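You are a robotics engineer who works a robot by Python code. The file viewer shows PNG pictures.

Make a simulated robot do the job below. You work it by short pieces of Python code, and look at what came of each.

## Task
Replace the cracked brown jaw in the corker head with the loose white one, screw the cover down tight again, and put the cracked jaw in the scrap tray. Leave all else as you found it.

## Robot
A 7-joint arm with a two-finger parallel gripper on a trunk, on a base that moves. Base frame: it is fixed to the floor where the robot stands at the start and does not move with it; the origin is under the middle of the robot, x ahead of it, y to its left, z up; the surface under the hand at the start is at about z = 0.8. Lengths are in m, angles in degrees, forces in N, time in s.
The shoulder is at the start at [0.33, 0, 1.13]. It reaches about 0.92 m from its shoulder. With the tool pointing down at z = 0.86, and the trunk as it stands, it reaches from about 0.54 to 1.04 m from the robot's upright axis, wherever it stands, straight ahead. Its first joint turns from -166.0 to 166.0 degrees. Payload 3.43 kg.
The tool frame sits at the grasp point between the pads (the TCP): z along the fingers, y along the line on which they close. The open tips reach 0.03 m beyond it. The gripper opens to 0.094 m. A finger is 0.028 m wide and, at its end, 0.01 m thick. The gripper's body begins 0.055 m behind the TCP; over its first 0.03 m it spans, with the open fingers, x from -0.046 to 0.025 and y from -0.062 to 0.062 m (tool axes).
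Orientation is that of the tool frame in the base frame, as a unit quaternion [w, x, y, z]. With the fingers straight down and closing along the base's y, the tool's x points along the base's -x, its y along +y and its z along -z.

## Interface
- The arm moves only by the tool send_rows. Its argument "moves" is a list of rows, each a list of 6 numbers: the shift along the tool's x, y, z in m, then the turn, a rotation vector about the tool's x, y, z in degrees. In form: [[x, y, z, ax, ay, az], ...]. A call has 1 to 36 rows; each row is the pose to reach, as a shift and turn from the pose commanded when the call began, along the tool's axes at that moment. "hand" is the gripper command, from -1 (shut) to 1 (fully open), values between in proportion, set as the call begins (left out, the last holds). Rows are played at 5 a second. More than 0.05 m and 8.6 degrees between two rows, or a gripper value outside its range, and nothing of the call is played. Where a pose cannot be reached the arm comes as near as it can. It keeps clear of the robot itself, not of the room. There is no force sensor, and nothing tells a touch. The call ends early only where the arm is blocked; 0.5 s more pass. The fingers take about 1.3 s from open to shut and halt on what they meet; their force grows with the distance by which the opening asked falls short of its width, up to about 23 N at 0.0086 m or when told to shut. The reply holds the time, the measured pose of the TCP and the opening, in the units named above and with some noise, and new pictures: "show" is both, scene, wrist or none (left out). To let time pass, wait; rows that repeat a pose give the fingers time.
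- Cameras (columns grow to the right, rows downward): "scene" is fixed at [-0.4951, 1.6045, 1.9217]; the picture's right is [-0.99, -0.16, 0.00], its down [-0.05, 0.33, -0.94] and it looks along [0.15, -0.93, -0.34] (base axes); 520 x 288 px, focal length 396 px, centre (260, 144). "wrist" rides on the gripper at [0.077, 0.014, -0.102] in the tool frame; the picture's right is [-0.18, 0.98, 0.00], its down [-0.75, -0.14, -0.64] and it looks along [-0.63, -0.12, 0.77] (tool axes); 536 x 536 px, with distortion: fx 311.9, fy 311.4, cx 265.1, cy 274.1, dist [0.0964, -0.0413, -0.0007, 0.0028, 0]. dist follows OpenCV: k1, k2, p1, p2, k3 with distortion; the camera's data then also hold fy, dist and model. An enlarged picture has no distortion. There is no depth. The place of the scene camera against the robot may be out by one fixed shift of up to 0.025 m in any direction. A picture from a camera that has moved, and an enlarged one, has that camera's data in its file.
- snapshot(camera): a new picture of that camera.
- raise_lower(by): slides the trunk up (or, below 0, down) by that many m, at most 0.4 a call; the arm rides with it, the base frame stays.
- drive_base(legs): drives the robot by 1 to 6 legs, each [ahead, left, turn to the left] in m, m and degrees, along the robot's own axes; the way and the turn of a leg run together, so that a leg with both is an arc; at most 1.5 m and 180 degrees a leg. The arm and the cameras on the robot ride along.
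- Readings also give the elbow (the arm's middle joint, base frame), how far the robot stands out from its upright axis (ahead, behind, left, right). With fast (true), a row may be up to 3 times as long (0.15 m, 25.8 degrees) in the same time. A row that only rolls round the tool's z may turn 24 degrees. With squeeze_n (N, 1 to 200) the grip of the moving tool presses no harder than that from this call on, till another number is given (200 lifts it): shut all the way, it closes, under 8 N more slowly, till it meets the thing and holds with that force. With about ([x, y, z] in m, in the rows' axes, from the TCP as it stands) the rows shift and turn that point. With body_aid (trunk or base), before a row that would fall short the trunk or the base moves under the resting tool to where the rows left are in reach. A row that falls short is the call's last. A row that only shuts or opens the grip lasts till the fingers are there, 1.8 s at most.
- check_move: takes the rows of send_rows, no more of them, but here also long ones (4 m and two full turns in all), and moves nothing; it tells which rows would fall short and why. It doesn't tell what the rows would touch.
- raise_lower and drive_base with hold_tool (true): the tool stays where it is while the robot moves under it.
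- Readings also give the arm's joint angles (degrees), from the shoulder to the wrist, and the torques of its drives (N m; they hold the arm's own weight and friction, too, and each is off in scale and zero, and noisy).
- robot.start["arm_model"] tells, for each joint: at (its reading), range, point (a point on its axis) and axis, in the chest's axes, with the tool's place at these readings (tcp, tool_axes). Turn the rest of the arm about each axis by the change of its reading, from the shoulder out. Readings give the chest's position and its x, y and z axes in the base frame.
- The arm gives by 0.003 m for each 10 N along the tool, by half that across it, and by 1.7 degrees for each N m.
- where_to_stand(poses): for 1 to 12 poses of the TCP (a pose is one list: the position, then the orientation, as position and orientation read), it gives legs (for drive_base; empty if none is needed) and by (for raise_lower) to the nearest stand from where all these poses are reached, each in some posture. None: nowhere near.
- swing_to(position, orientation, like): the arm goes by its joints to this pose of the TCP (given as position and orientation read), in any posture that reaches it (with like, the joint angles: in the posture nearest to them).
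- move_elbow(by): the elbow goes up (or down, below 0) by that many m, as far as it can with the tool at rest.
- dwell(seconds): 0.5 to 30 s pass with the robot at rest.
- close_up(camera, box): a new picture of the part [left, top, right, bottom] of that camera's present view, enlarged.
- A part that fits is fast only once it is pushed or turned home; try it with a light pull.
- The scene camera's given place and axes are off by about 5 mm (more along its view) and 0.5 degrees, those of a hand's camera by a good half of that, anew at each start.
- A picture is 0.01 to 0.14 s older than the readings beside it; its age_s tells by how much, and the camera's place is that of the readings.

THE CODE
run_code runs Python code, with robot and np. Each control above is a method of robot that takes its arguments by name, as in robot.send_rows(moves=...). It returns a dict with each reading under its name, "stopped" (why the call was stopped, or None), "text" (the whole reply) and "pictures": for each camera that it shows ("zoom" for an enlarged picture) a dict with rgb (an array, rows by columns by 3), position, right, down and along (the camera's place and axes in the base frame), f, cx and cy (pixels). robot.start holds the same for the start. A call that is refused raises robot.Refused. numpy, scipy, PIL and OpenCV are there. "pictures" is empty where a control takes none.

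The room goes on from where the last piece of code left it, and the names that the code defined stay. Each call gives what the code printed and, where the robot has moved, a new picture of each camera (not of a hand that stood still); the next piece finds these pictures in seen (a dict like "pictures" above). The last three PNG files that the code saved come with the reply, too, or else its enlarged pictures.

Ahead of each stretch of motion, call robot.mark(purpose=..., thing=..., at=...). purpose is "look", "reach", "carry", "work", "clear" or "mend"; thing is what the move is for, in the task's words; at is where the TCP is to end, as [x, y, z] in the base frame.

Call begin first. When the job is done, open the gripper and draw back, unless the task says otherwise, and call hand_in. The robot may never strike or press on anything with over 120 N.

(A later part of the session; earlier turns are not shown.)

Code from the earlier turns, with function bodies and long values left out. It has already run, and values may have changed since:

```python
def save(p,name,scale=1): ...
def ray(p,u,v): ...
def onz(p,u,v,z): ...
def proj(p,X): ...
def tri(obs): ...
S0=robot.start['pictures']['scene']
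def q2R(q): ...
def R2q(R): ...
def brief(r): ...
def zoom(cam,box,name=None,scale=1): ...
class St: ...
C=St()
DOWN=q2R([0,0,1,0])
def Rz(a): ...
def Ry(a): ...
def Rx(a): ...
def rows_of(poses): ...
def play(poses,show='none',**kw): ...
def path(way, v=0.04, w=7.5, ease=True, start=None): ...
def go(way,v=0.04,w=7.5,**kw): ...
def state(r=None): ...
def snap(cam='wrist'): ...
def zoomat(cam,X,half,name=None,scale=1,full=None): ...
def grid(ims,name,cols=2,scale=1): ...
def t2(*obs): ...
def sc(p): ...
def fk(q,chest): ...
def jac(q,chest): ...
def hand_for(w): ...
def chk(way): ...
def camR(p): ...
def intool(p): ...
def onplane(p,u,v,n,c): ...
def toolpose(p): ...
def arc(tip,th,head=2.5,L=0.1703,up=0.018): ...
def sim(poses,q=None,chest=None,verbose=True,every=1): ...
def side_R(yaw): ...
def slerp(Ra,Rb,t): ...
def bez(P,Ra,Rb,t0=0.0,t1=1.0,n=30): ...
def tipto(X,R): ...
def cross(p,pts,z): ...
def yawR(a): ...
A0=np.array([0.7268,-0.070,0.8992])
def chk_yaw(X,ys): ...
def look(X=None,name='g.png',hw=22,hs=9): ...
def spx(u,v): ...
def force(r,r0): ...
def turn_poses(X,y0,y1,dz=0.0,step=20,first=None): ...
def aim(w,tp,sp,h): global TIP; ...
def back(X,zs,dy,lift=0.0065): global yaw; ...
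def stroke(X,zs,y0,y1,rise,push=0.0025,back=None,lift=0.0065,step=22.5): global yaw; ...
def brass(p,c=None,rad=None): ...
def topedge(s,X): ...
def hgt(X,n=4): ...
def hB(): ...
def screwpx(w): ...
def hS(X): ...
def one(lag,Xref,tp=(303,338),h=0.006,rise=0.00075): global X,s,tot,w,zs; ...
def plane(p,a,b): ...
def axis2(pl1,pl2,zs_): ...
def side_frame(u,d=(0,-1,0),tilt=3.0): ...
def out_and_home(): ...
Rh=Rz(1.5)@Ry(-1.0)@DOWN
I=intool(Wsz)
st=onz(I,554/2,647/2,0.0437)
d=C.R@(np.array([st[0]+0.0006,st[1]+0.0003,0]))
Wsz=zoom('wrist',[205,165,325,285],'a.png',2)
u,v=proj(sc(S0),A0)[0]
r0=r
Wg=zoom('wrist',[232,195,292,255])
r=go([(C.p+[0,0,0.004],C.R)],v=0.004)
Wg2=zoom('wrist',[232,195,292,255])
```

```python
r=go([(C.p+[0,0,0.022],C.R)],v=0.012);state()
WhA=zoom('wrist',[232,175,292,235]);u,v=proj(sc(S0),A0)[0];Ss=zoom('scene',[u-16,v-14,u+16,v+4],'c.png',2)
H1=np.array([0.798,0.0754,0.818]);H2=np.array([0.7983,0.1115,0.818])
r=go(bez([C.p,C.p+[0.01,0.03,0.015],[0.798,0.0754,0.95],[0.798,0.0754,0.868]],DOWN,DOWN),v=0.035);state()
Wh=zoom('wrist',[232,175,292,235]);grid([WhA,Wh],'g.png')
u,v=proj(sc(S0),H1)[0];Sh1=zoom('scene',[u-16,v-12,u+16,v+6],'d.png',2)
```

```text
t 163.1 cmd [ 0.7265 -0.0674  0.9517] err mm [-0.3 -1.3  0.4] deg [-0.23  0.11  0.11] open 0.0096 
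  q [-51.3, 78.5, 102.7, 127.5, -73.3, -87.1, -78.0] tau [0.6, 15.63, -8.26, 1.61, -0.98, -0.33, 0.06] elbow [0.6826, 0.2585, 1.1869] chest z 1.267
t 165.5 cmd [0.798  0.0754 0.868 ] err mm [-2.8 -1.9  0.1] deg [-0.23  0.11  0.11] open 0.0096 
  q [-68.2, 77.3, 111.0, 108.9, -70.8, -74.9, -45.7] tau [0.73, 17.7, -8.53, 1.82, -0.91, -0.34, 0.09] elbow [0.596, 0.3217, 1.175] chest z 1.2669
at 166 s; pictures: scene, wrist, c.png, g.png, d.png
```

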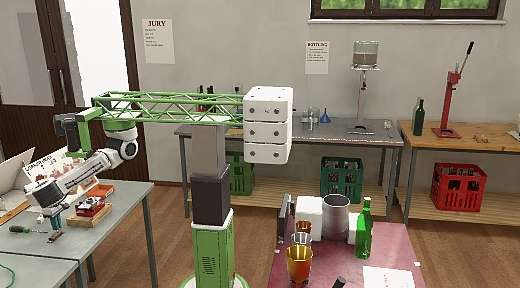

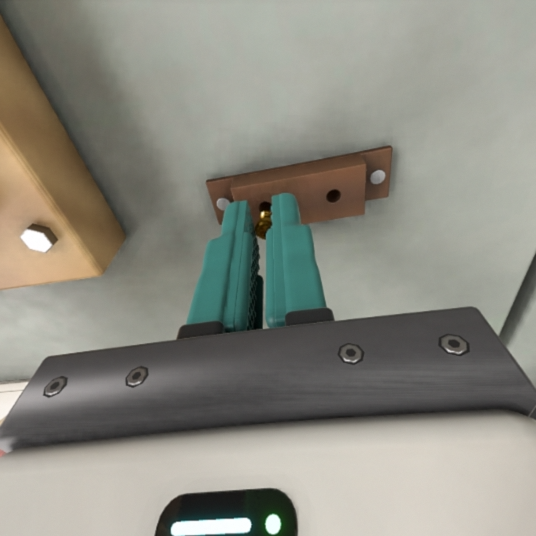

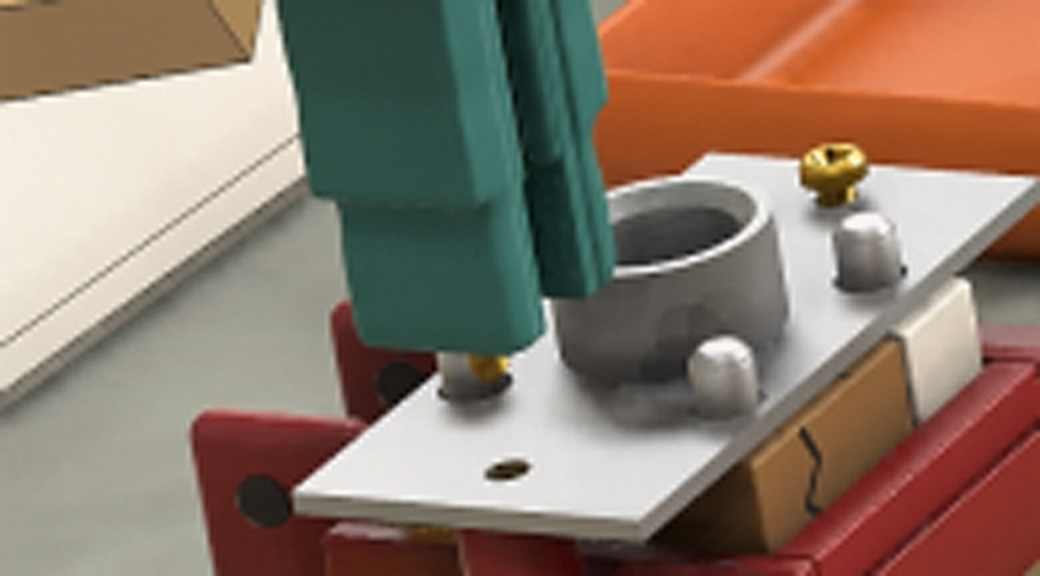

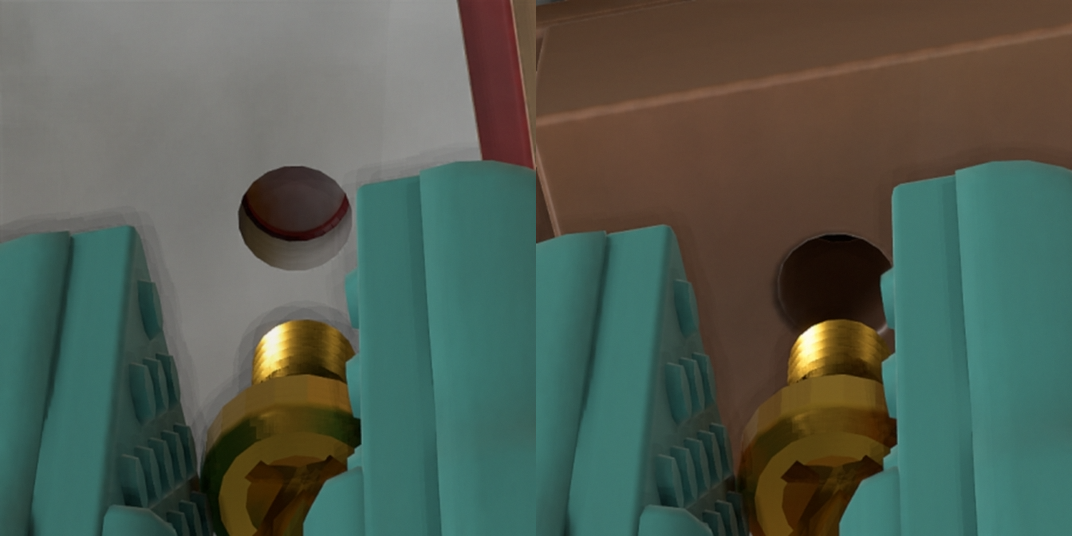

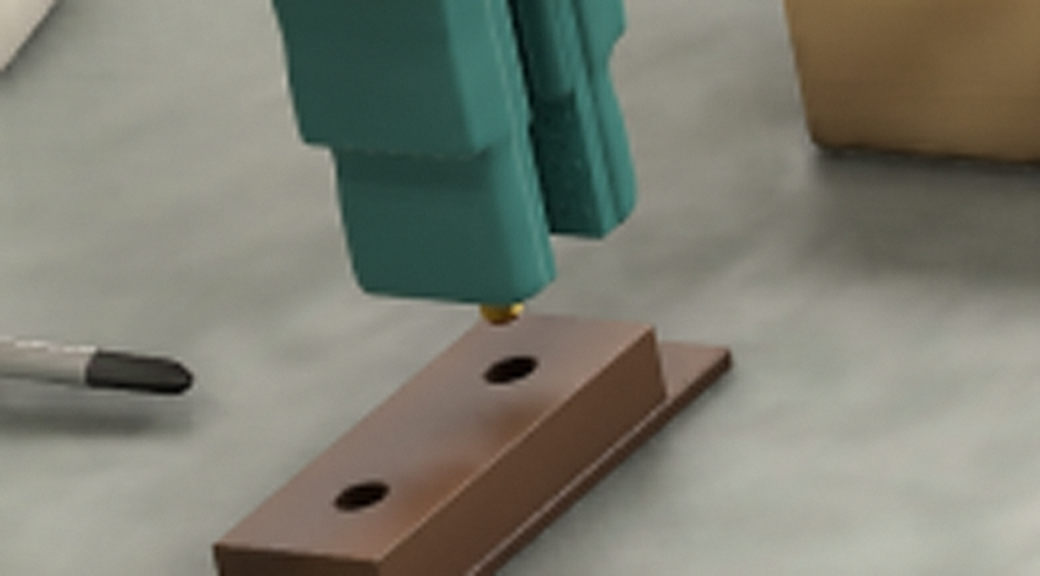

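```python
def rel(wp,sp,a_w,a_s,b_w,b_s):
    a,e1=tri([(wp,*a_w),(sc(sp),a_s[0]/2,a_s[1]/2)]);b,e2=tri([(wp,*b_w),(sc(sp),b_s[0]/2,b_s[1]/2)])
    pT,RT=toolpose(wp);print('tip',a,e1,'in tool',RT.T@(a-pT),'hole',b,e2,'hole-tip mm',np.round((b-a)*1000,2));return b-a
d=rel(Wh,Sh1,(304,364),(502,313),(299,287),(511,369))
d2=rel(WhA,Ss,(304,364),(490,371),(295,218),(508,470))
I=intool(Wh)
print(onz(I,304,364,0.040),onz(I,299,287,0.050))
print('head',onz(intool(Wg2),(832-536),325,0.0237))
```

```text
tip [0.7956 0.076  0.8329] [0.0002, 0.0002] in tool [-0.0002  0.0003  0.0368] hole [0.7963 0.0756 0.8224] [0.0002, 0.0002] hole-tip mm [  0.71  -0.43 -10.51]
tip [ 0.7256 -0.0668  0.9164] [0.0001, 0.0001] in tool [0.0008 0.0003 0.0356] hole [ 0.726  -0.0675  0.8976] [0.0002, 0.0002] hole-tip mm [  0.34  -0.69 -18.76]
[-0.0018 -0.0001  0.04  ] [-0.0022 -0.0005  0.05  ]
head [-0.0008 -0.0004  0.0237]
at 166 s; pictures: none, as the robot has not moved
```

```python
TIP=np.array([0,0,0.037]);r0=C.last
p=C.p+[0.0006,-0.0004,0]
r=go([(p+[0,0,-0.004],DOWN),(p+[0,0,-0.0145],DOWN)],v=0.006);state();print(force(r,r0))
Wh=zoom('wrist',[232,185,292,245],'g.png')
u,v=proj(sc(S0),H1)[0];Sh1=zoom('scene',[u-16,v-12,u+16,v+6],'d.png',2)
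```

```text
t 166.8 cmd [0.7986 0.075  0.8535] err mm [-1.2 -0.3  0.8] deg [-0.23  0.11  0.  ] open 0.0096 
  q [-67.9, 76.0, 111.9, 107.3, -69.5, -74.1, -45.0] tau [0.83, 17.11, -9.04, 2.21, -0.91, -0.37, -0.07] elbow [0.5966, 0.319, 1.1632] chest z 1.2669
[-0.02  0.18  0.01 -0.14]
at 167 s; pictures: scene, wrist, g.png, d.png
```

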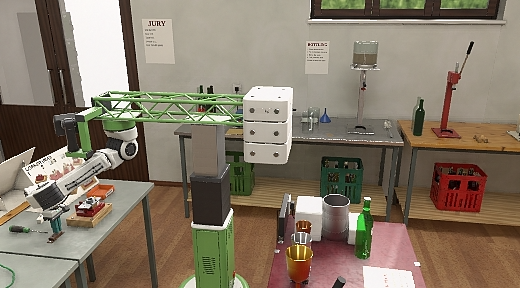

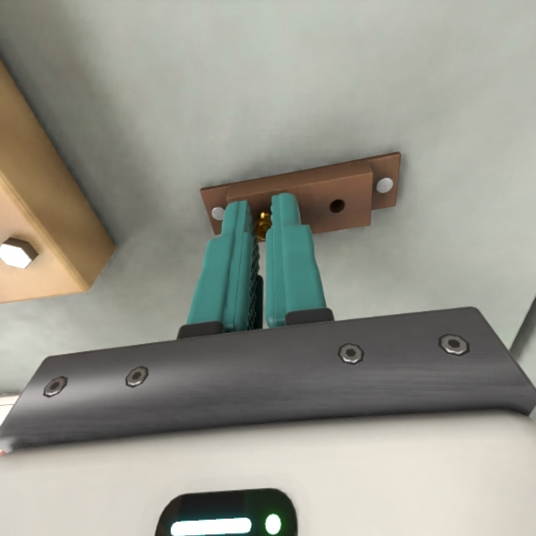

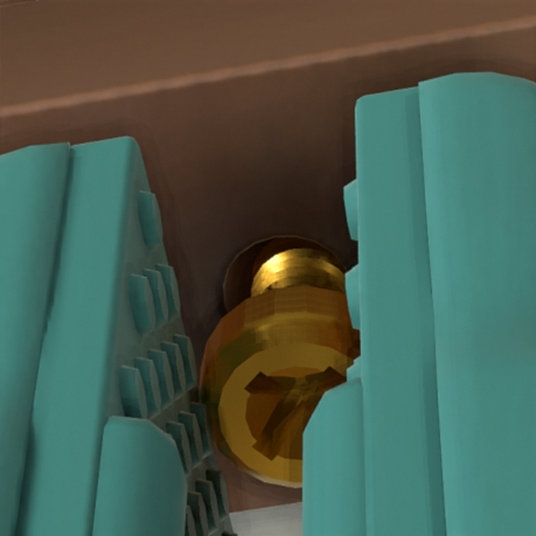

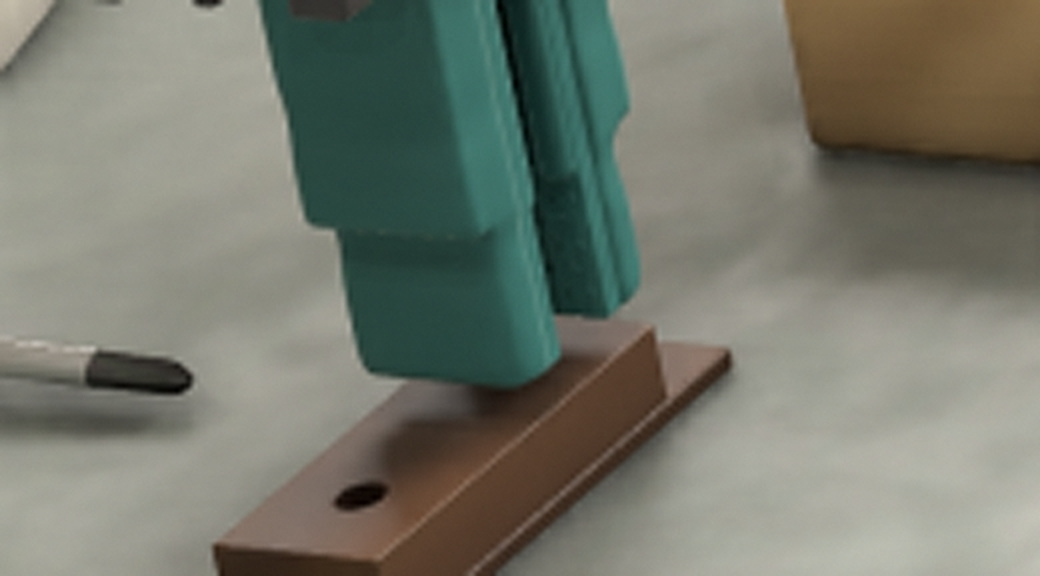

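```python
r=go([(C.p+[0,-0.0005,-0.0048],DOWN)],v=0.005);state();print(force(r,r0))
pH1=C.p.copy()
robot.mark(purpose='clear',thing='cover screw',at=[0.798,0.075,0.9])
r=play([(C.p,C.R)],hand=hand_for(0.024));state()
Wh=zoom('wrist',[232,185,292,245],'g.png')
robot.mark(purpose='reach',thing='cover screw',at=[0.7265,-0.1655,0.926])
r=go(bez([C.p,C.p+[0,0,0.13],[0.7265,-0.1655,1.02],[0.7265,-0.1655,0.945]],DOWN,DOWN),v=0.04);state()
Wsz=zoom('wrist',[205,135,325,255],'a.png',2)
u,v=proj(sc(S0),H1)[0];Sh1=zoom('scene',[u-16,v-12,u+16,v+6],'d.png',2)
```

```text
t 167.2 cmd [0.7986 0.0745 0.8487] err mm [-1.6 -1.3  1.1] deg [-0.23  0.11  0.11] open 0.0096 
  q [-67.7, 75.6, 112.2, 106.8, -69.2, -73.9, -45.0] tau [0.71, 17.5, -7.99, 1.67, -0.65, -0.2, 0.01] elbow [0.5938, 0.3185, 1.1586] chest z 1.2669
[-0.75 -0.    2.32 -0.07]
t 168.0 cmd [0.7986 0.0745 0.8487] err mm [-1.4 -1.2  0.8] deg [-0.23  0.11  0.11] open 0.024 
  q [-67.7, 75.5, 112.2, 106.7, -69.1, -73.8, -44.9] tau [0.52, 18.3, -8.97, 2.33, -0.76, -0.3, 0.05] elbow [0.5938, 0.3185, 1.1586] chest z 1.2669
t 170.5 cmd [ 0.7265 -0.1655  0.945 ] err mm [-1.7  0.3  1.7] deg [-0.23  0.23  0.11] open 0.024 
  q [-32.7, 77.1, 100.4, 121.0, -73.8, -87.9, -89.9] tau [0.0, 16.49, -8.06, 1.88, -0.85, -0.19, -0.06] elbow [0.7506, 0.1608, 1.1704] chest z 1.2638
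at 170 s; pictures: scene, wrist, g.png, a.png, d.png
```

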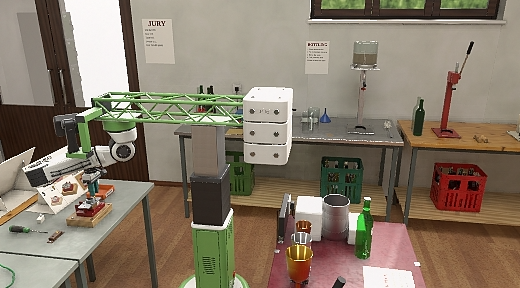

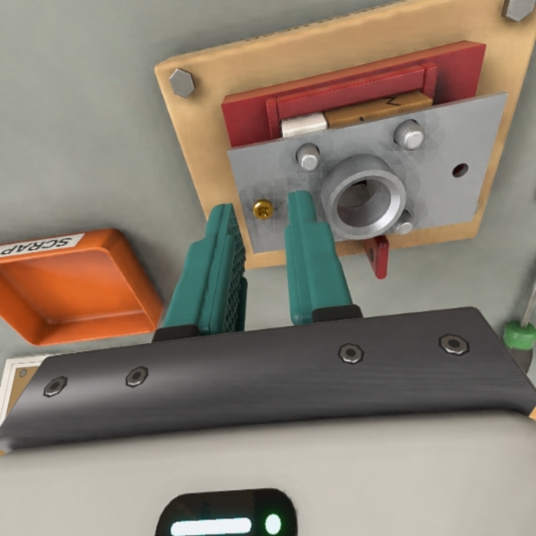

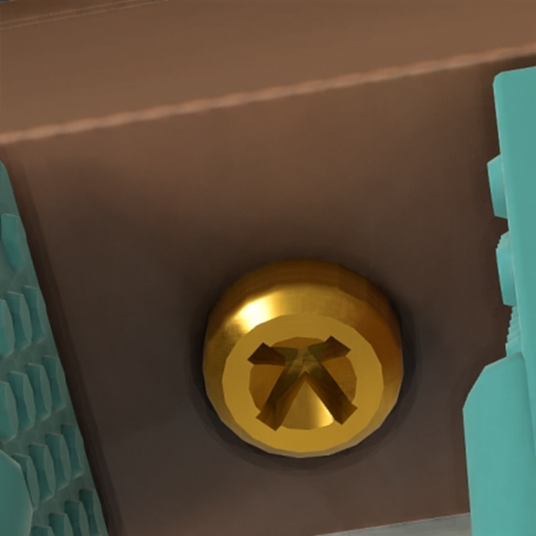

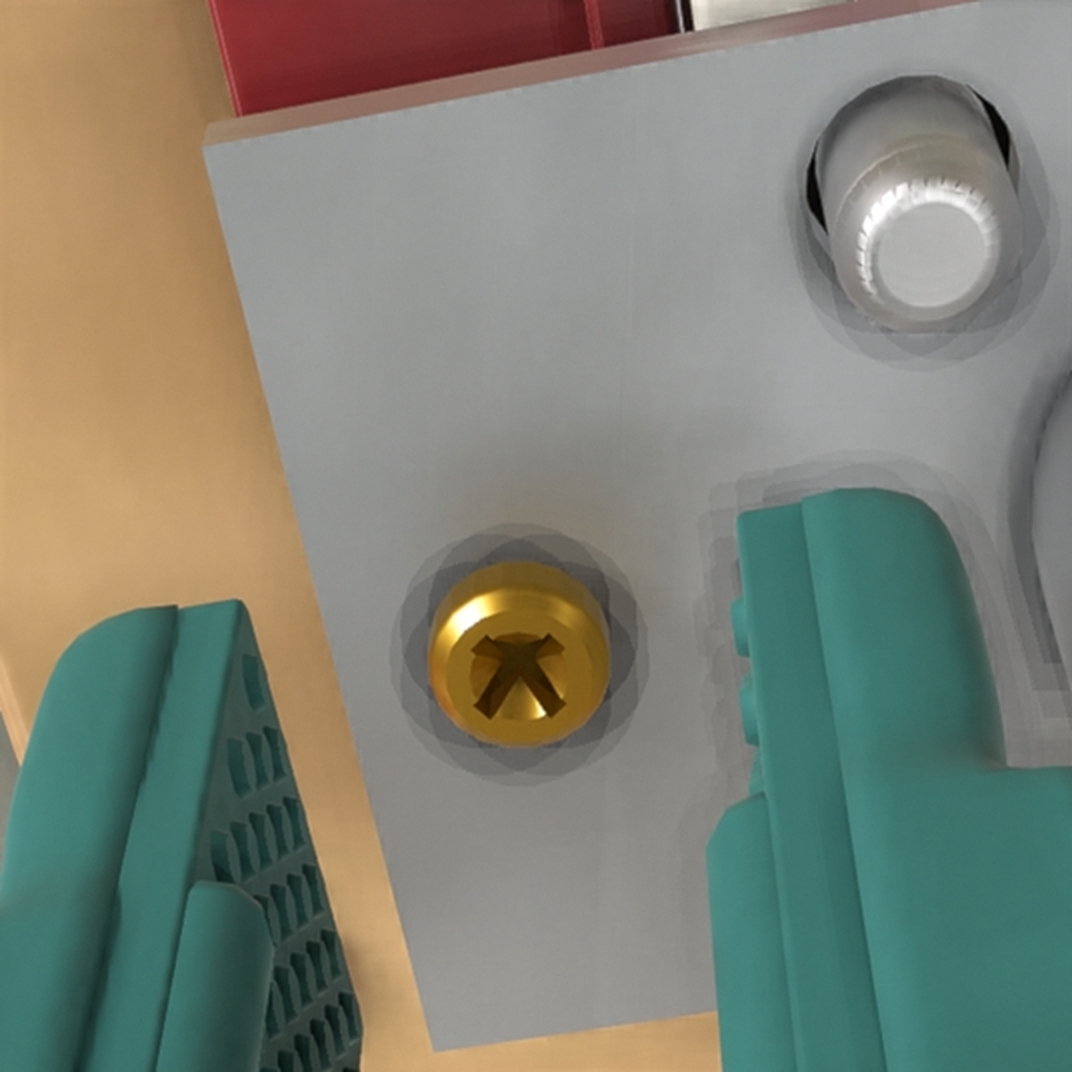

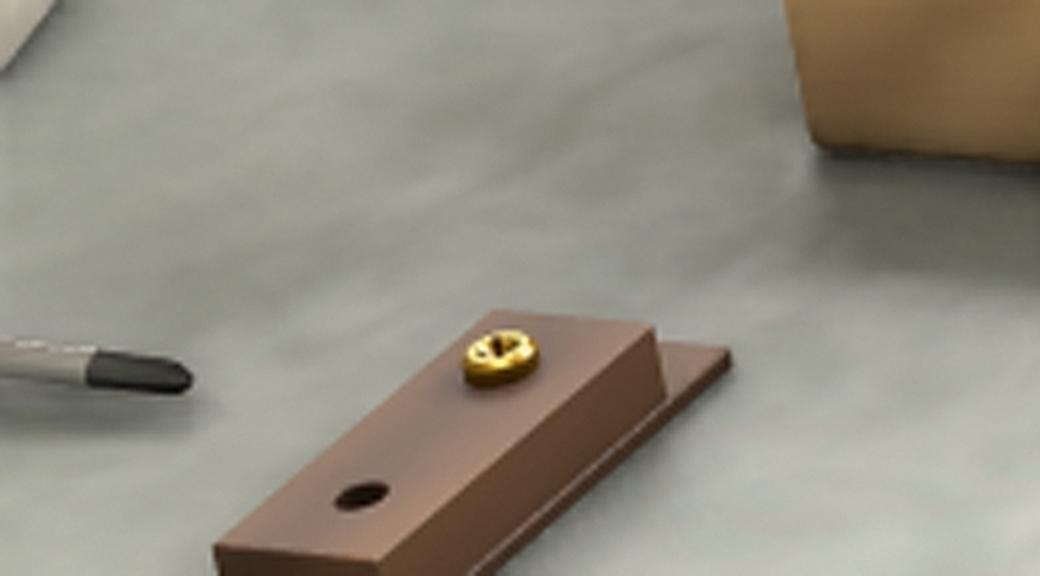

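```python
I=intool(Wsz);st=onz(I,519/2,675/2,0.0432);print(st)
d=C.R@(np.array([st[0]+0.0006,st[1]+0.0004,0]))
r=go([([C.p[0]+d[0],C.p[1]+d[1]-0.0003,0.9257],DOWN)],v=0.011);state()
Wsz=zoom('wrist',[205,165,325,285]);
r0=C.last
r=play([(C.p,C.R)],hand=-1);state();print(force(r,r0))
pB=C.p.copy();Wg=zoom('wrist',[232,195,292,255])
robot.mark(purpose='carry',thing='cover screw',at=[0.799,0.111,0.849])
r=go([(C.p+[0,0,0.024],C.R)],v=0.009);state()
WhB=zoom('wrist',[232,175,292,235])
assert 0.008<r['opening']<0.012
r=go(bez([C.p,C.p+[0.0,0.02,0.04],[0.7988,0.111,0.99],[0.7988,0.111,0.865]],DOWN,DOWN),v=0.04);state()
Wh=zoom('wrist',[232,175,292,235]);grid([Wsz,Wg,WhB,Wh],'g.png')
u,v=proj(sc(S0),H2)[0];Sh1=zoom('scene',[u-16,v-12,u+16,v+6],'d.png',2)
```

```text
[-0.0007 -0.0015  0.0432]
t 171.6 cmd [ 0.7266 -0.1669  0.9257] err mm [ 0.8 -0.   2.2] deg [-0.23  0.11  0.11] open 0.024 
  q [-32.6, 75.4, 102.2, 119.5, -71.4, -86.8, -89.0] tau [-0.68, 16.67, -8.27, 1.73, -0.93, -0.3, -0.12] elbow [0.7494, 0.1615, 1.1602] chest z 1.2638
t 172.3 cmd [ 0.7266 -0.1669  0.9257] err mm [1.  0.1 2. ] deg [-0.23  0.11  0.11] open 0.0091 
  q [-32.7, 75.4, 102.2, 119.5, -71.4, -86.8, -89.0] tau [0.13, 16.54, -7.92, 1.3, -0.9, -0.09, 0.04] elbow [0.7494, 0.1615, 1.1602] chest z 1.2638
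[0.09 0.87 1.29 0.16]
t 173.4 cmd [ 0.7266 -0.1669  0.9497] err mm [0.3 0.2 1.9] deg [-0.23  0.11  0.11] open 0.009 
  q [-32.5, 76.8, 99.4, 120.9, -74.0, -88.7, -89.8] tau [0.8, 15.98, -7.95, 1.95, -0.97, -0.32, -0.02] elbow [0.7549, 0.1618, 1.1732] chest z 1.2638
t 175.9 cmd [0.7988 0.111  0.865 ] err mm [-2.5 -0.2  0.7] deg [-0.23  0.11  0.11] open 0.009 
  q [-72.1, 77.6, 111.3, 106.2, -71.7, -73.7, -39.2] tau [0.52, 18.2, -8.84, 1.84, -0.71, -0.25, -0.04] elbow [0.5749, 0.332, 1.1732] chest z 1.2675
at 176 s; pictures: scene, wrist, g.png, d.png
```

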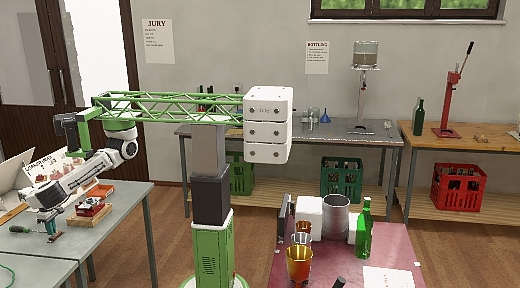

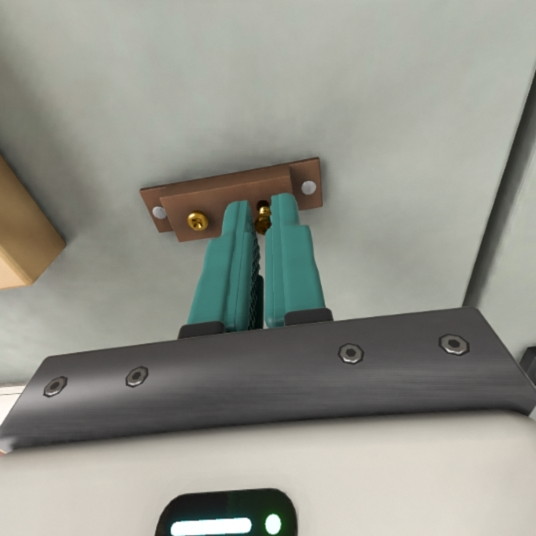

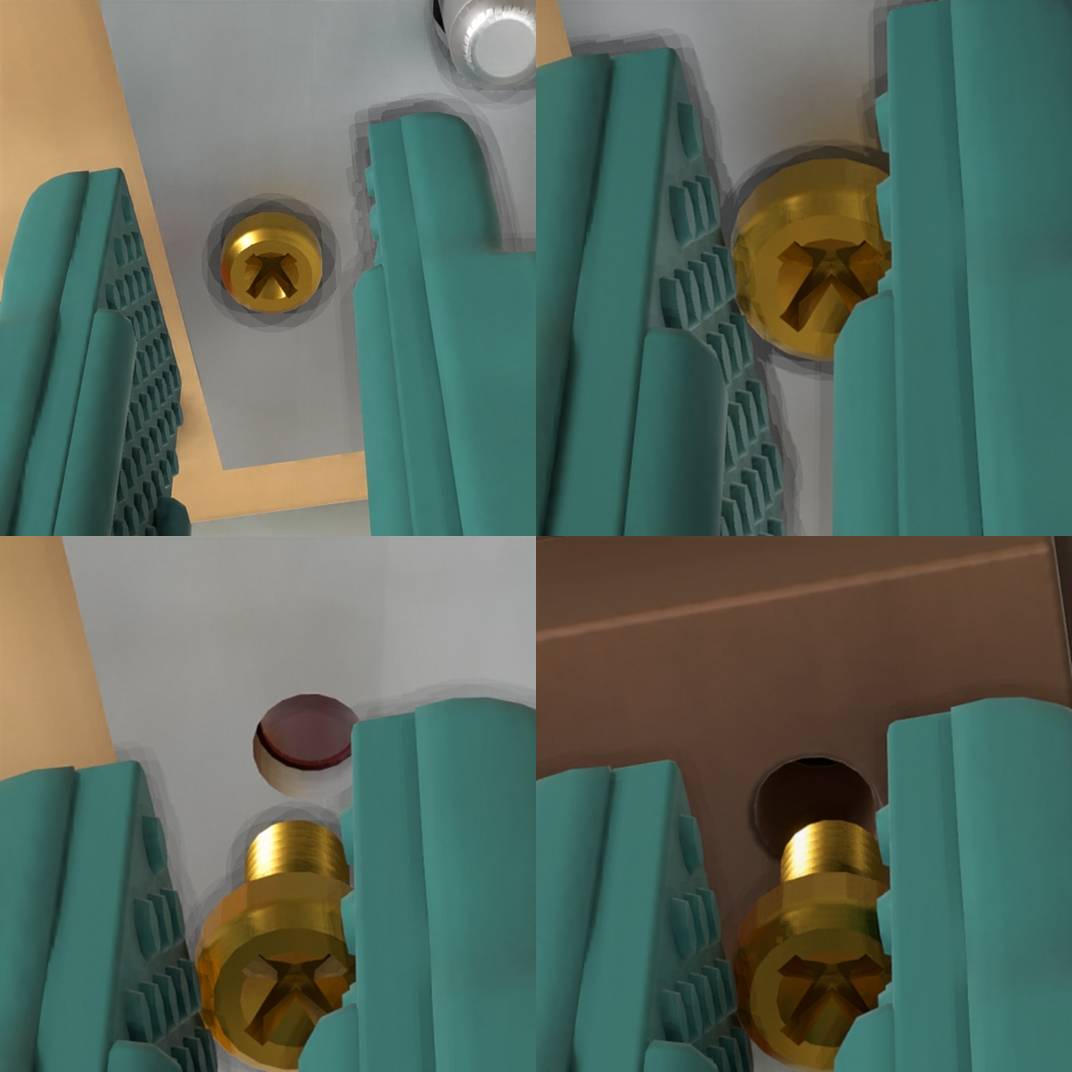

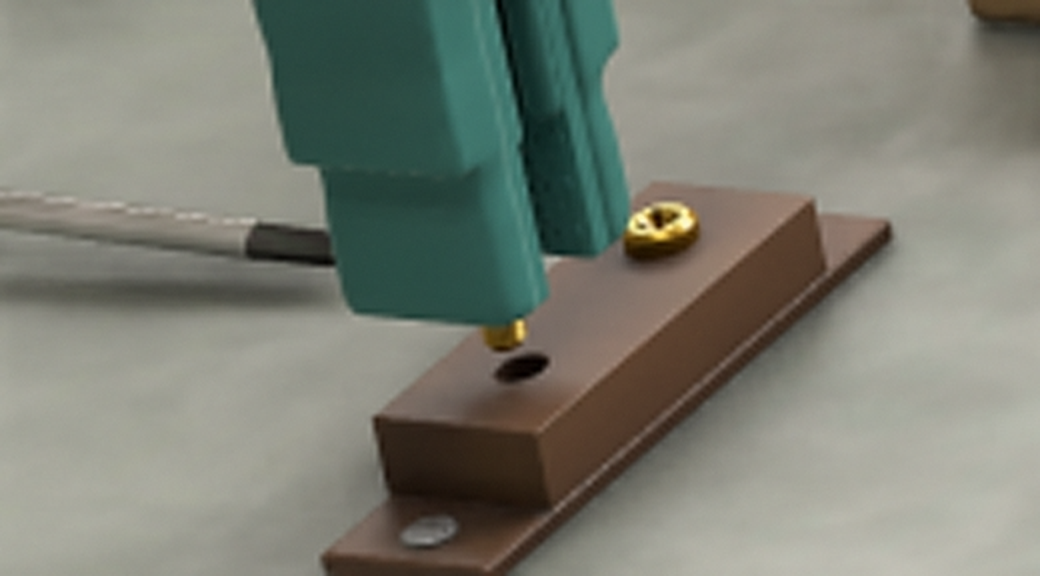

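```python
d=rel(Wh,Sh1,(296,329),(505,340),(279,274),(522,367))
r0=C.last
p=C.p+[d[0]*0.9,d[1]*0.9,0]
r=go([(p+[0,0,-0.002],DOWN),(p+[0,0,d[2]-0.003],DOWN)],v=0.004);state();print(force(r,r0))
Wh=zoom('wrist',[232,185,292,245],'g.png')
```

```text
tip [0.7981 0.1111 0.8266] [0.0009, 0.0009] in tool [-0.0001  0.0003  0.0393] hole [0.7971 0.1102 0.8214] [0.0008, 0.0008] hole-tip mm [-1.04 -0.91 -5.26]
t 177.0 cmd [0.7979 0.1102 0.8567] err mm [-0.5 -1.5  1.2] deg [-0.23  0.11  0.11] open 0.009 
  q [-71.9, 76.8, 111.9, 105.7, -70.8, -73.3, -39.2] tau [0.24, 17.26, -8.29, 2.03, -0.71, -0.23, -0.08] elbow [0.5751, 0.3275, 1.172] chest z 1.2675
[ 0.3   0.48  2.04 -0.04]
at 177 s; pictures: scene, wrist, g.png
```

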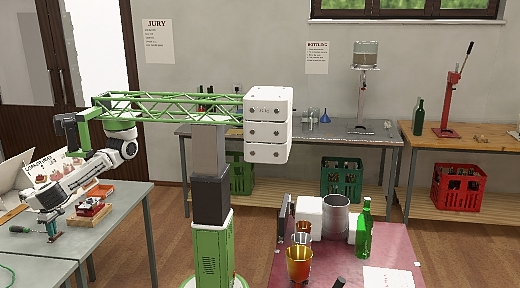

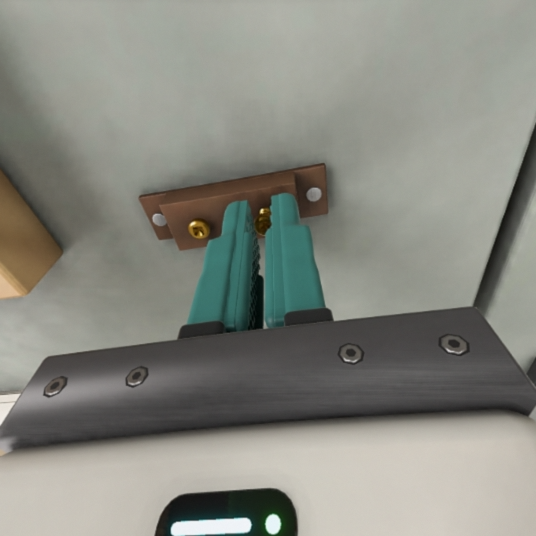

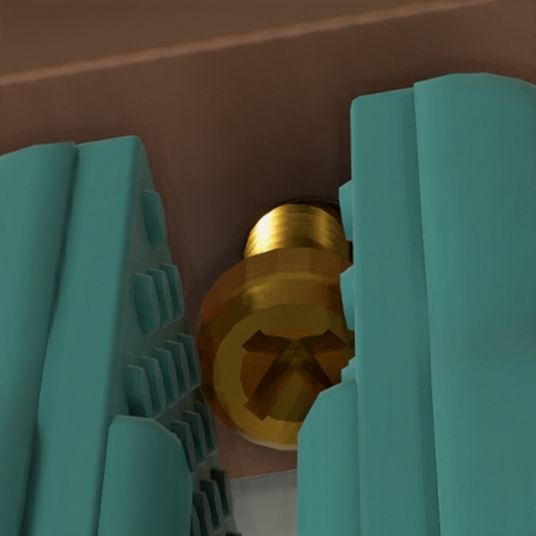

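```python
r=go([(C.p+[0,0.0006,-0.002],DOWN),(C.p+[0,0.0006,-0.0075],DOWN)],v=0.004);state();f=force(r,r0);print(f)
Wh=zoom('wrist',[232,185,292,245]);pH2=C.p.copy()
assert f[2]<6
robot.mark(purpose='clear',thing='cover screw',at=[0.798,0.111,0.9])
r=play([(C.p,C.R)],hand=hand_for(0.024));state()
Wh2=zoom('wrist',[232,185,292,245]);grid([Wh,Wh2],'g.png')
robot.mark(purpose='reach',thing='cover',at=[0.7268,-0.1180,0.929])
r=go([(C.p+[0,0,0.025],DOWN)],v=0.025)
r=go(bez([C.p,C.p+[0,0,0.10],[0.7268,-0.118,1.03],[0.7268,-0.118,0.958]],DOWN,DOWN),v=0.04,hand=hand_for(0.05));state()
Wcv=snap();Wcz=zoom('wrist',[150,100,380,330],'a.png',2)
u,v=proj(sc(S0),H2)[0];Sh1=zoom('scene',[u-16,v-12,u+16,v+6],'d.png',2)
```

```text
t 178.1 cmd [0.7979 0.1108 0.8492] err mm [-1.4 -1.1  0.7] deg [-0.23  0.11  0.11] open 0.009 
  q [-71.9, 76.1, 112.4, 104.8, -70.2, -72.8, -38.8] tau [0.24, 17.35, -8.56, 1.8, -0.68, -0.3, -0.01] elbow [0.5754, 0.3296, 1.1662] chest z 1.2675
[0.34 0.18 1.51 0.02]
t 178.8 cmd [0.7979 0.1108 0.8492] err mm [-1.1 -1.   0.2] deg [-0.23  0.23  0.11] open 0.0243 
  q [-71.8, 76.0, 112.4, 104.7, -70.2, -72.8, -38.8] tau [0.68, 17.74, -9.1, 1.93, -0.78, -0.33, -0.03] elbow [0.5754, 0.3296, 1.1662] chest z 1.2675
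t 181.6 cmd [ 0.7268 -0.118   0.958 ] err mm [-2.4 -0.5  2.1] deg [-0.11  0.11  0.11] open 0.05 
  q [-41.3, 77.8, 100.3, 125.4, -74.3, -88.9, -85.4] tau [0.26, 14.98, -7.25, 1.19, -0.75, -0.12, 0.02] elbow [0.724, 0.2099, 1.182] chest z 1.2665
at 182 s; pictures: scene, wrist, g.png, a.png, d.png
```

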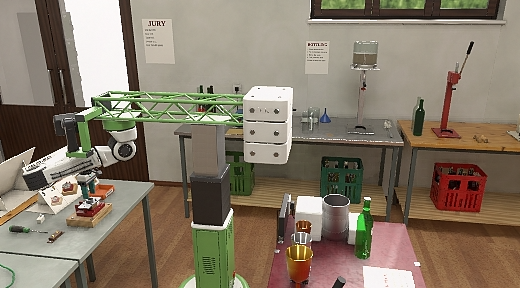

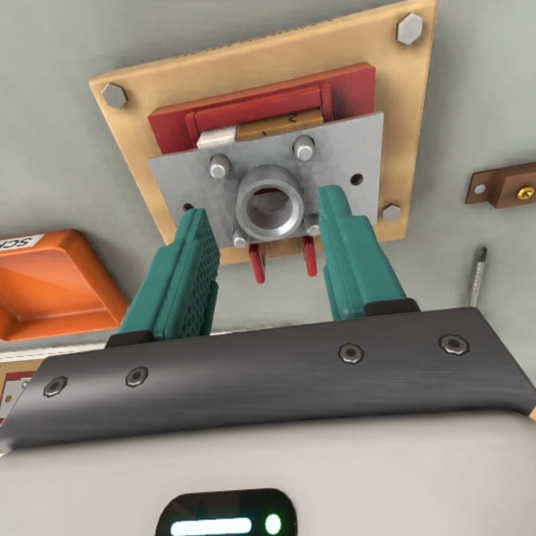

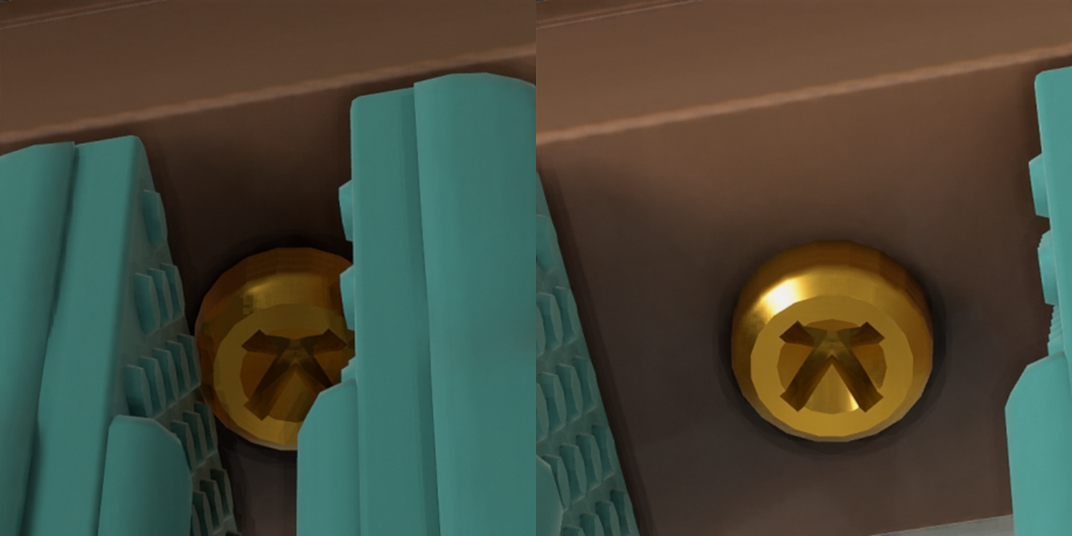

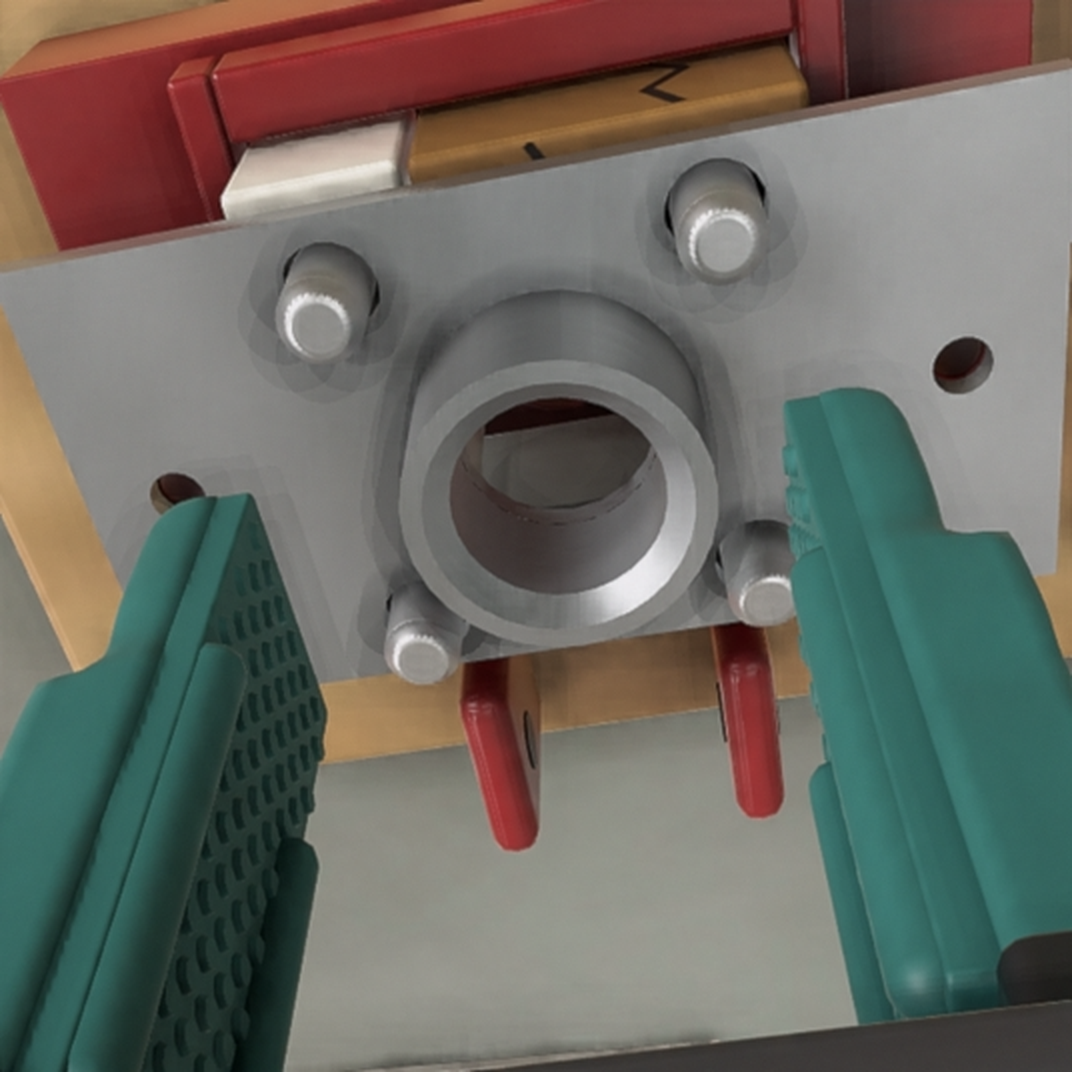

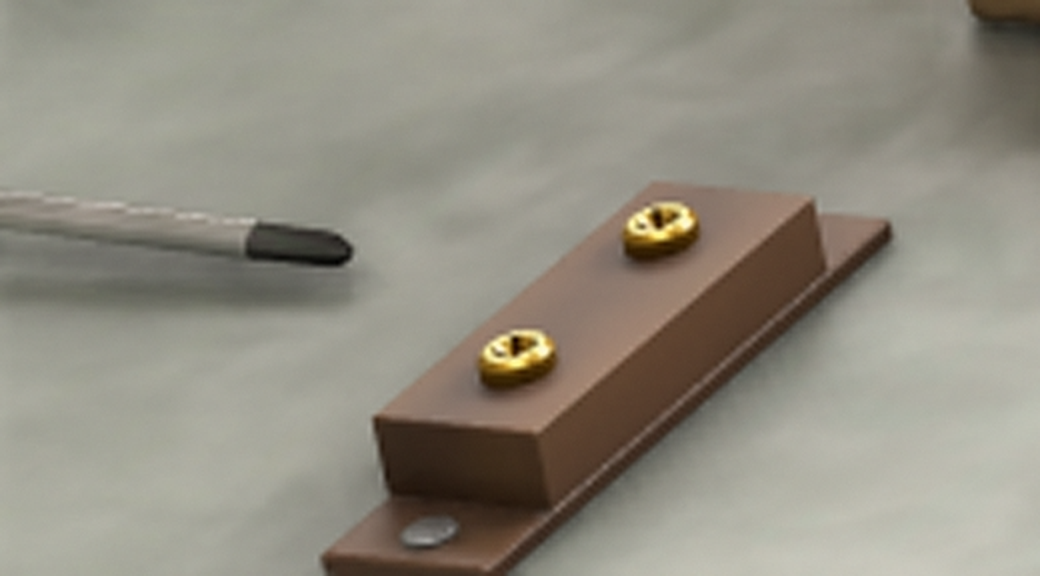

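```python
I=intool(Wcz);st=onz(I,559/2,502/2,0.0446);print(st)
d=C.R@(np.array([st[0]+0.0006,st[1]+0.0004,0]))
r=go([([C.p[0]+d[0]-0.0008,C.p[1]+d[1],0.9275],DOWN)],v=0.013);state();r0=r
Wc1=zoom('wrist',[150,100,380,330])
r=play([(C.p,C.R)],hand=-1);state();print(force(r,r0))
pCov=C.p.copy();Wc2=zoom('wrist',[150,100,380,330]);Wc2f=snap();grid([Wc1,Wc2],'g.png')
```

```text
[-0.0011  0.0019  0.0446]
t 182.8 cmd [ 0.7265 -0.1157  0.9275] err mm [-1.2 -1.8  3.6] deg [-0.23  0.23  0.11] open 0.05 
  q [-42.3, 75.4, 103.8, 123.7, -70.4, -87.0, -83.7] tau [-0.33, 15.24, -7.5, 1.58, -0.76, -0.33, -0.02] elbow [0.719, 0.2152, 1.1648] chest z 1.2664
t 183.8 cmd [ 0.7265 -0.1157  0.9275] err mm [-0.8 -1.6  3.2] deg [-0.23  0.23  0.11] open 0.0358 
  q [-42.4, 75.3, 103.8, 123.6, -70.4, -86.9, -83.6] tau [0.64, 16.33, -8.8, 1.8, -0.94, -0.36, 0.03] elbow [0.7193, 0.2111, 1.1667] chest z 1.2663
[-0.48 -0.04 -4.58  0.06]
at 184 s; pictures: scene, wrist, g.png
```

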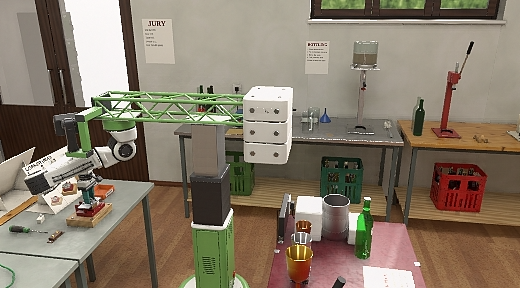

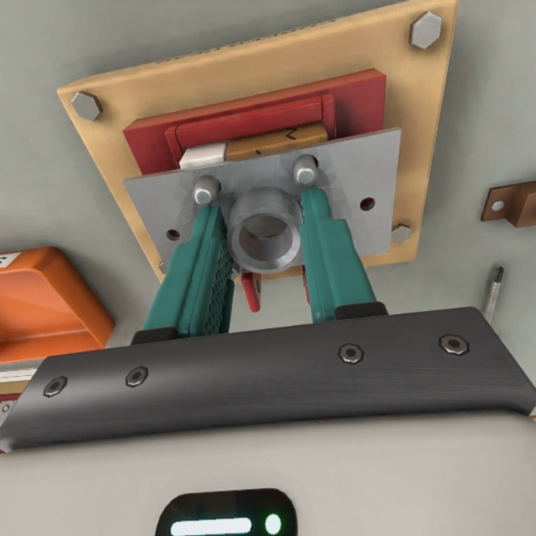

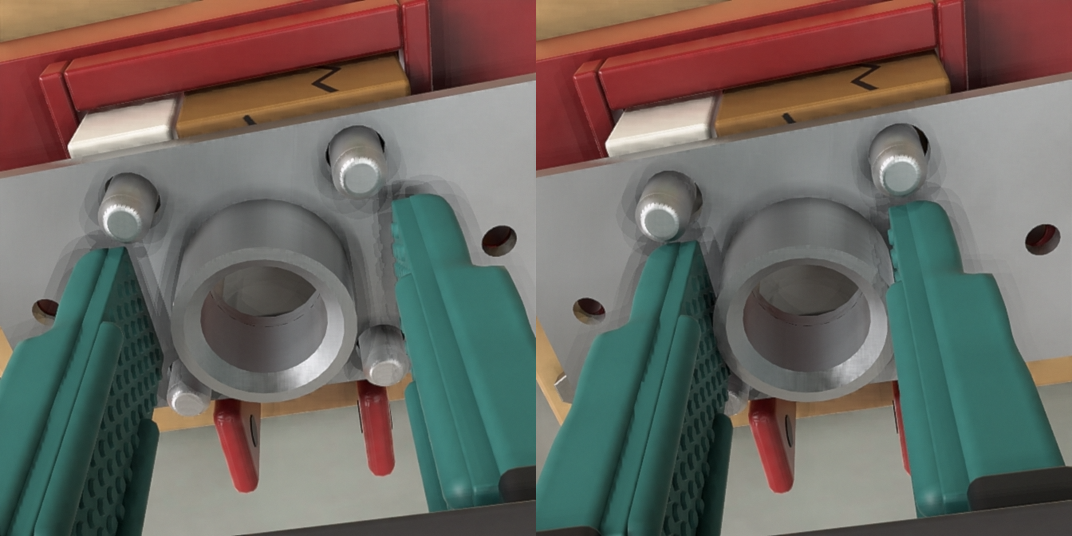

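```python
robot.mark(purpose='carry',thing='cover',at=[0.705,0.075,0.836])
r=go([(C.p+[0,0,0.022],DOWN)],v=0.006);state()
Wc3f=snap();Wc3=zoom('wrist',[120,70,420,370],'a.png',2)
u,v=proj(sc(S0),[0.727,-0.118,0.895])[0];Sc3=zoom('scene',[u-22,v-14,u+22,v+10],'c.png',2)
```

```text
t 185.1 cmd [ 0.7265 -0.1157  0.9495] err mm [-0.4 -0.7  1.7] deg [-0.23  0.23  0.11] open 0.0358 
  q [-42.3, 76.7, 101.0, 124.8, -73.0, -88.6, -84.1] tau [1.14, 15.86, -8.86, 2.37, -1.05, -0.37, 0.0] elbow [0.7186, 0.214, 1.1759] chest z 1.2664
at 185 s; pictures: scene, wrist, a.png, c.png
```

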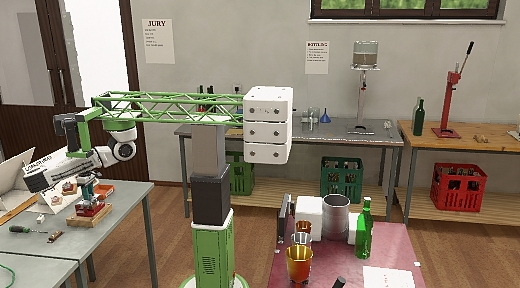

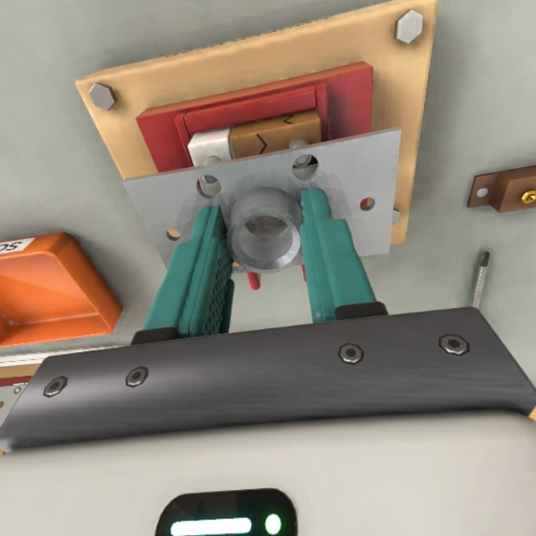

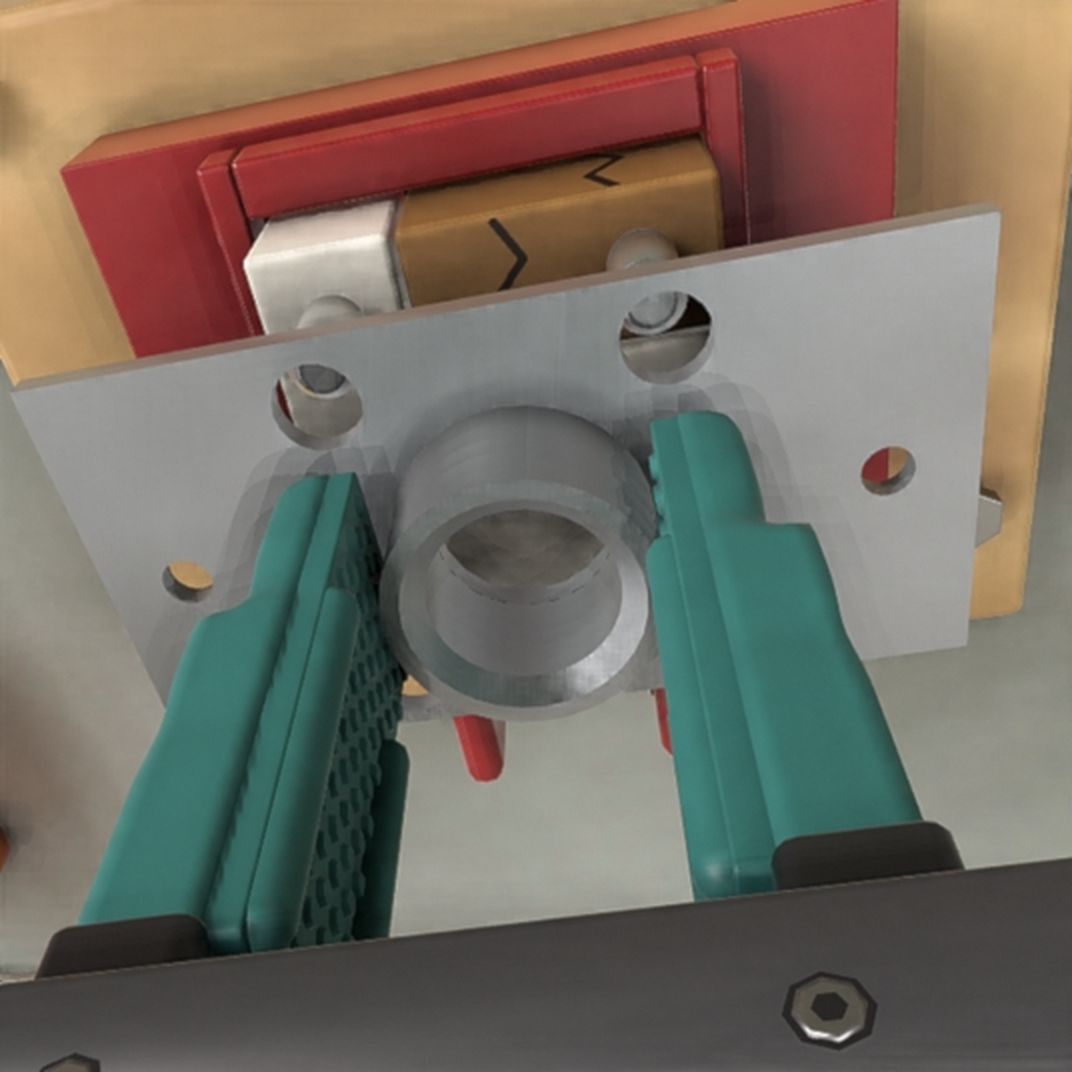

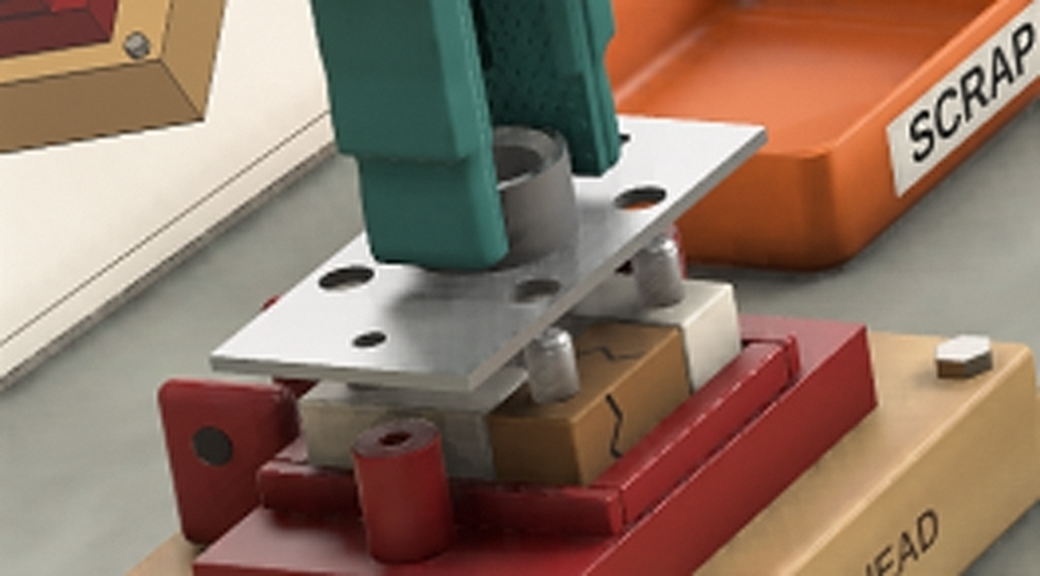

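```python
r=go(bez([C.p,C.p+[0,0.02,0.03],[0.705,0.075,0.99],[0.705,0.075,0.846]],DOWN,DOWN),v=0.04);state();r0=r
r=go([([0.705,0.075,0.8355],DOWN)],v=0.006);state();print(force(r,r0))
Wc4=zoom('wrist',[120,70,420,370],'a.png',1)
```

```text
t 187.2 cmd [0.705 0.075 0.846] err mm [-0.2 -1.9 -0.4] deg [-0.23  0.23  0.11] open 0.0358 
  q [-76.6, 77.0, 119.9, 121.9, -62.3, -72.9, -53.0] tau [0.42, 16.47, -7.99, 3.6, -1.04, -0.3, 0.03] elbow [0.5445, 0.3409, 1.168] chest z 1.2662
t 188.0 cmd [0.705  0.075  0.8355] err mm [-0.5 -1.2  6.1] deg [-0.23  0.23  0.11] open 0.0358 
  q [-76.7, 76.4, 120.5, 121.2, -61.7, -72.5, -52.8] tau [0.67, 13.37, -5.57, 1.55, -0.27, -0.02, 0.01] elbow [0.5452, 0.3411, 1.1613] chest z 1.2665
[-0.68  1.29 13.66 -0.03]
at 188 s; pictures: scene, wrist, a.png
```

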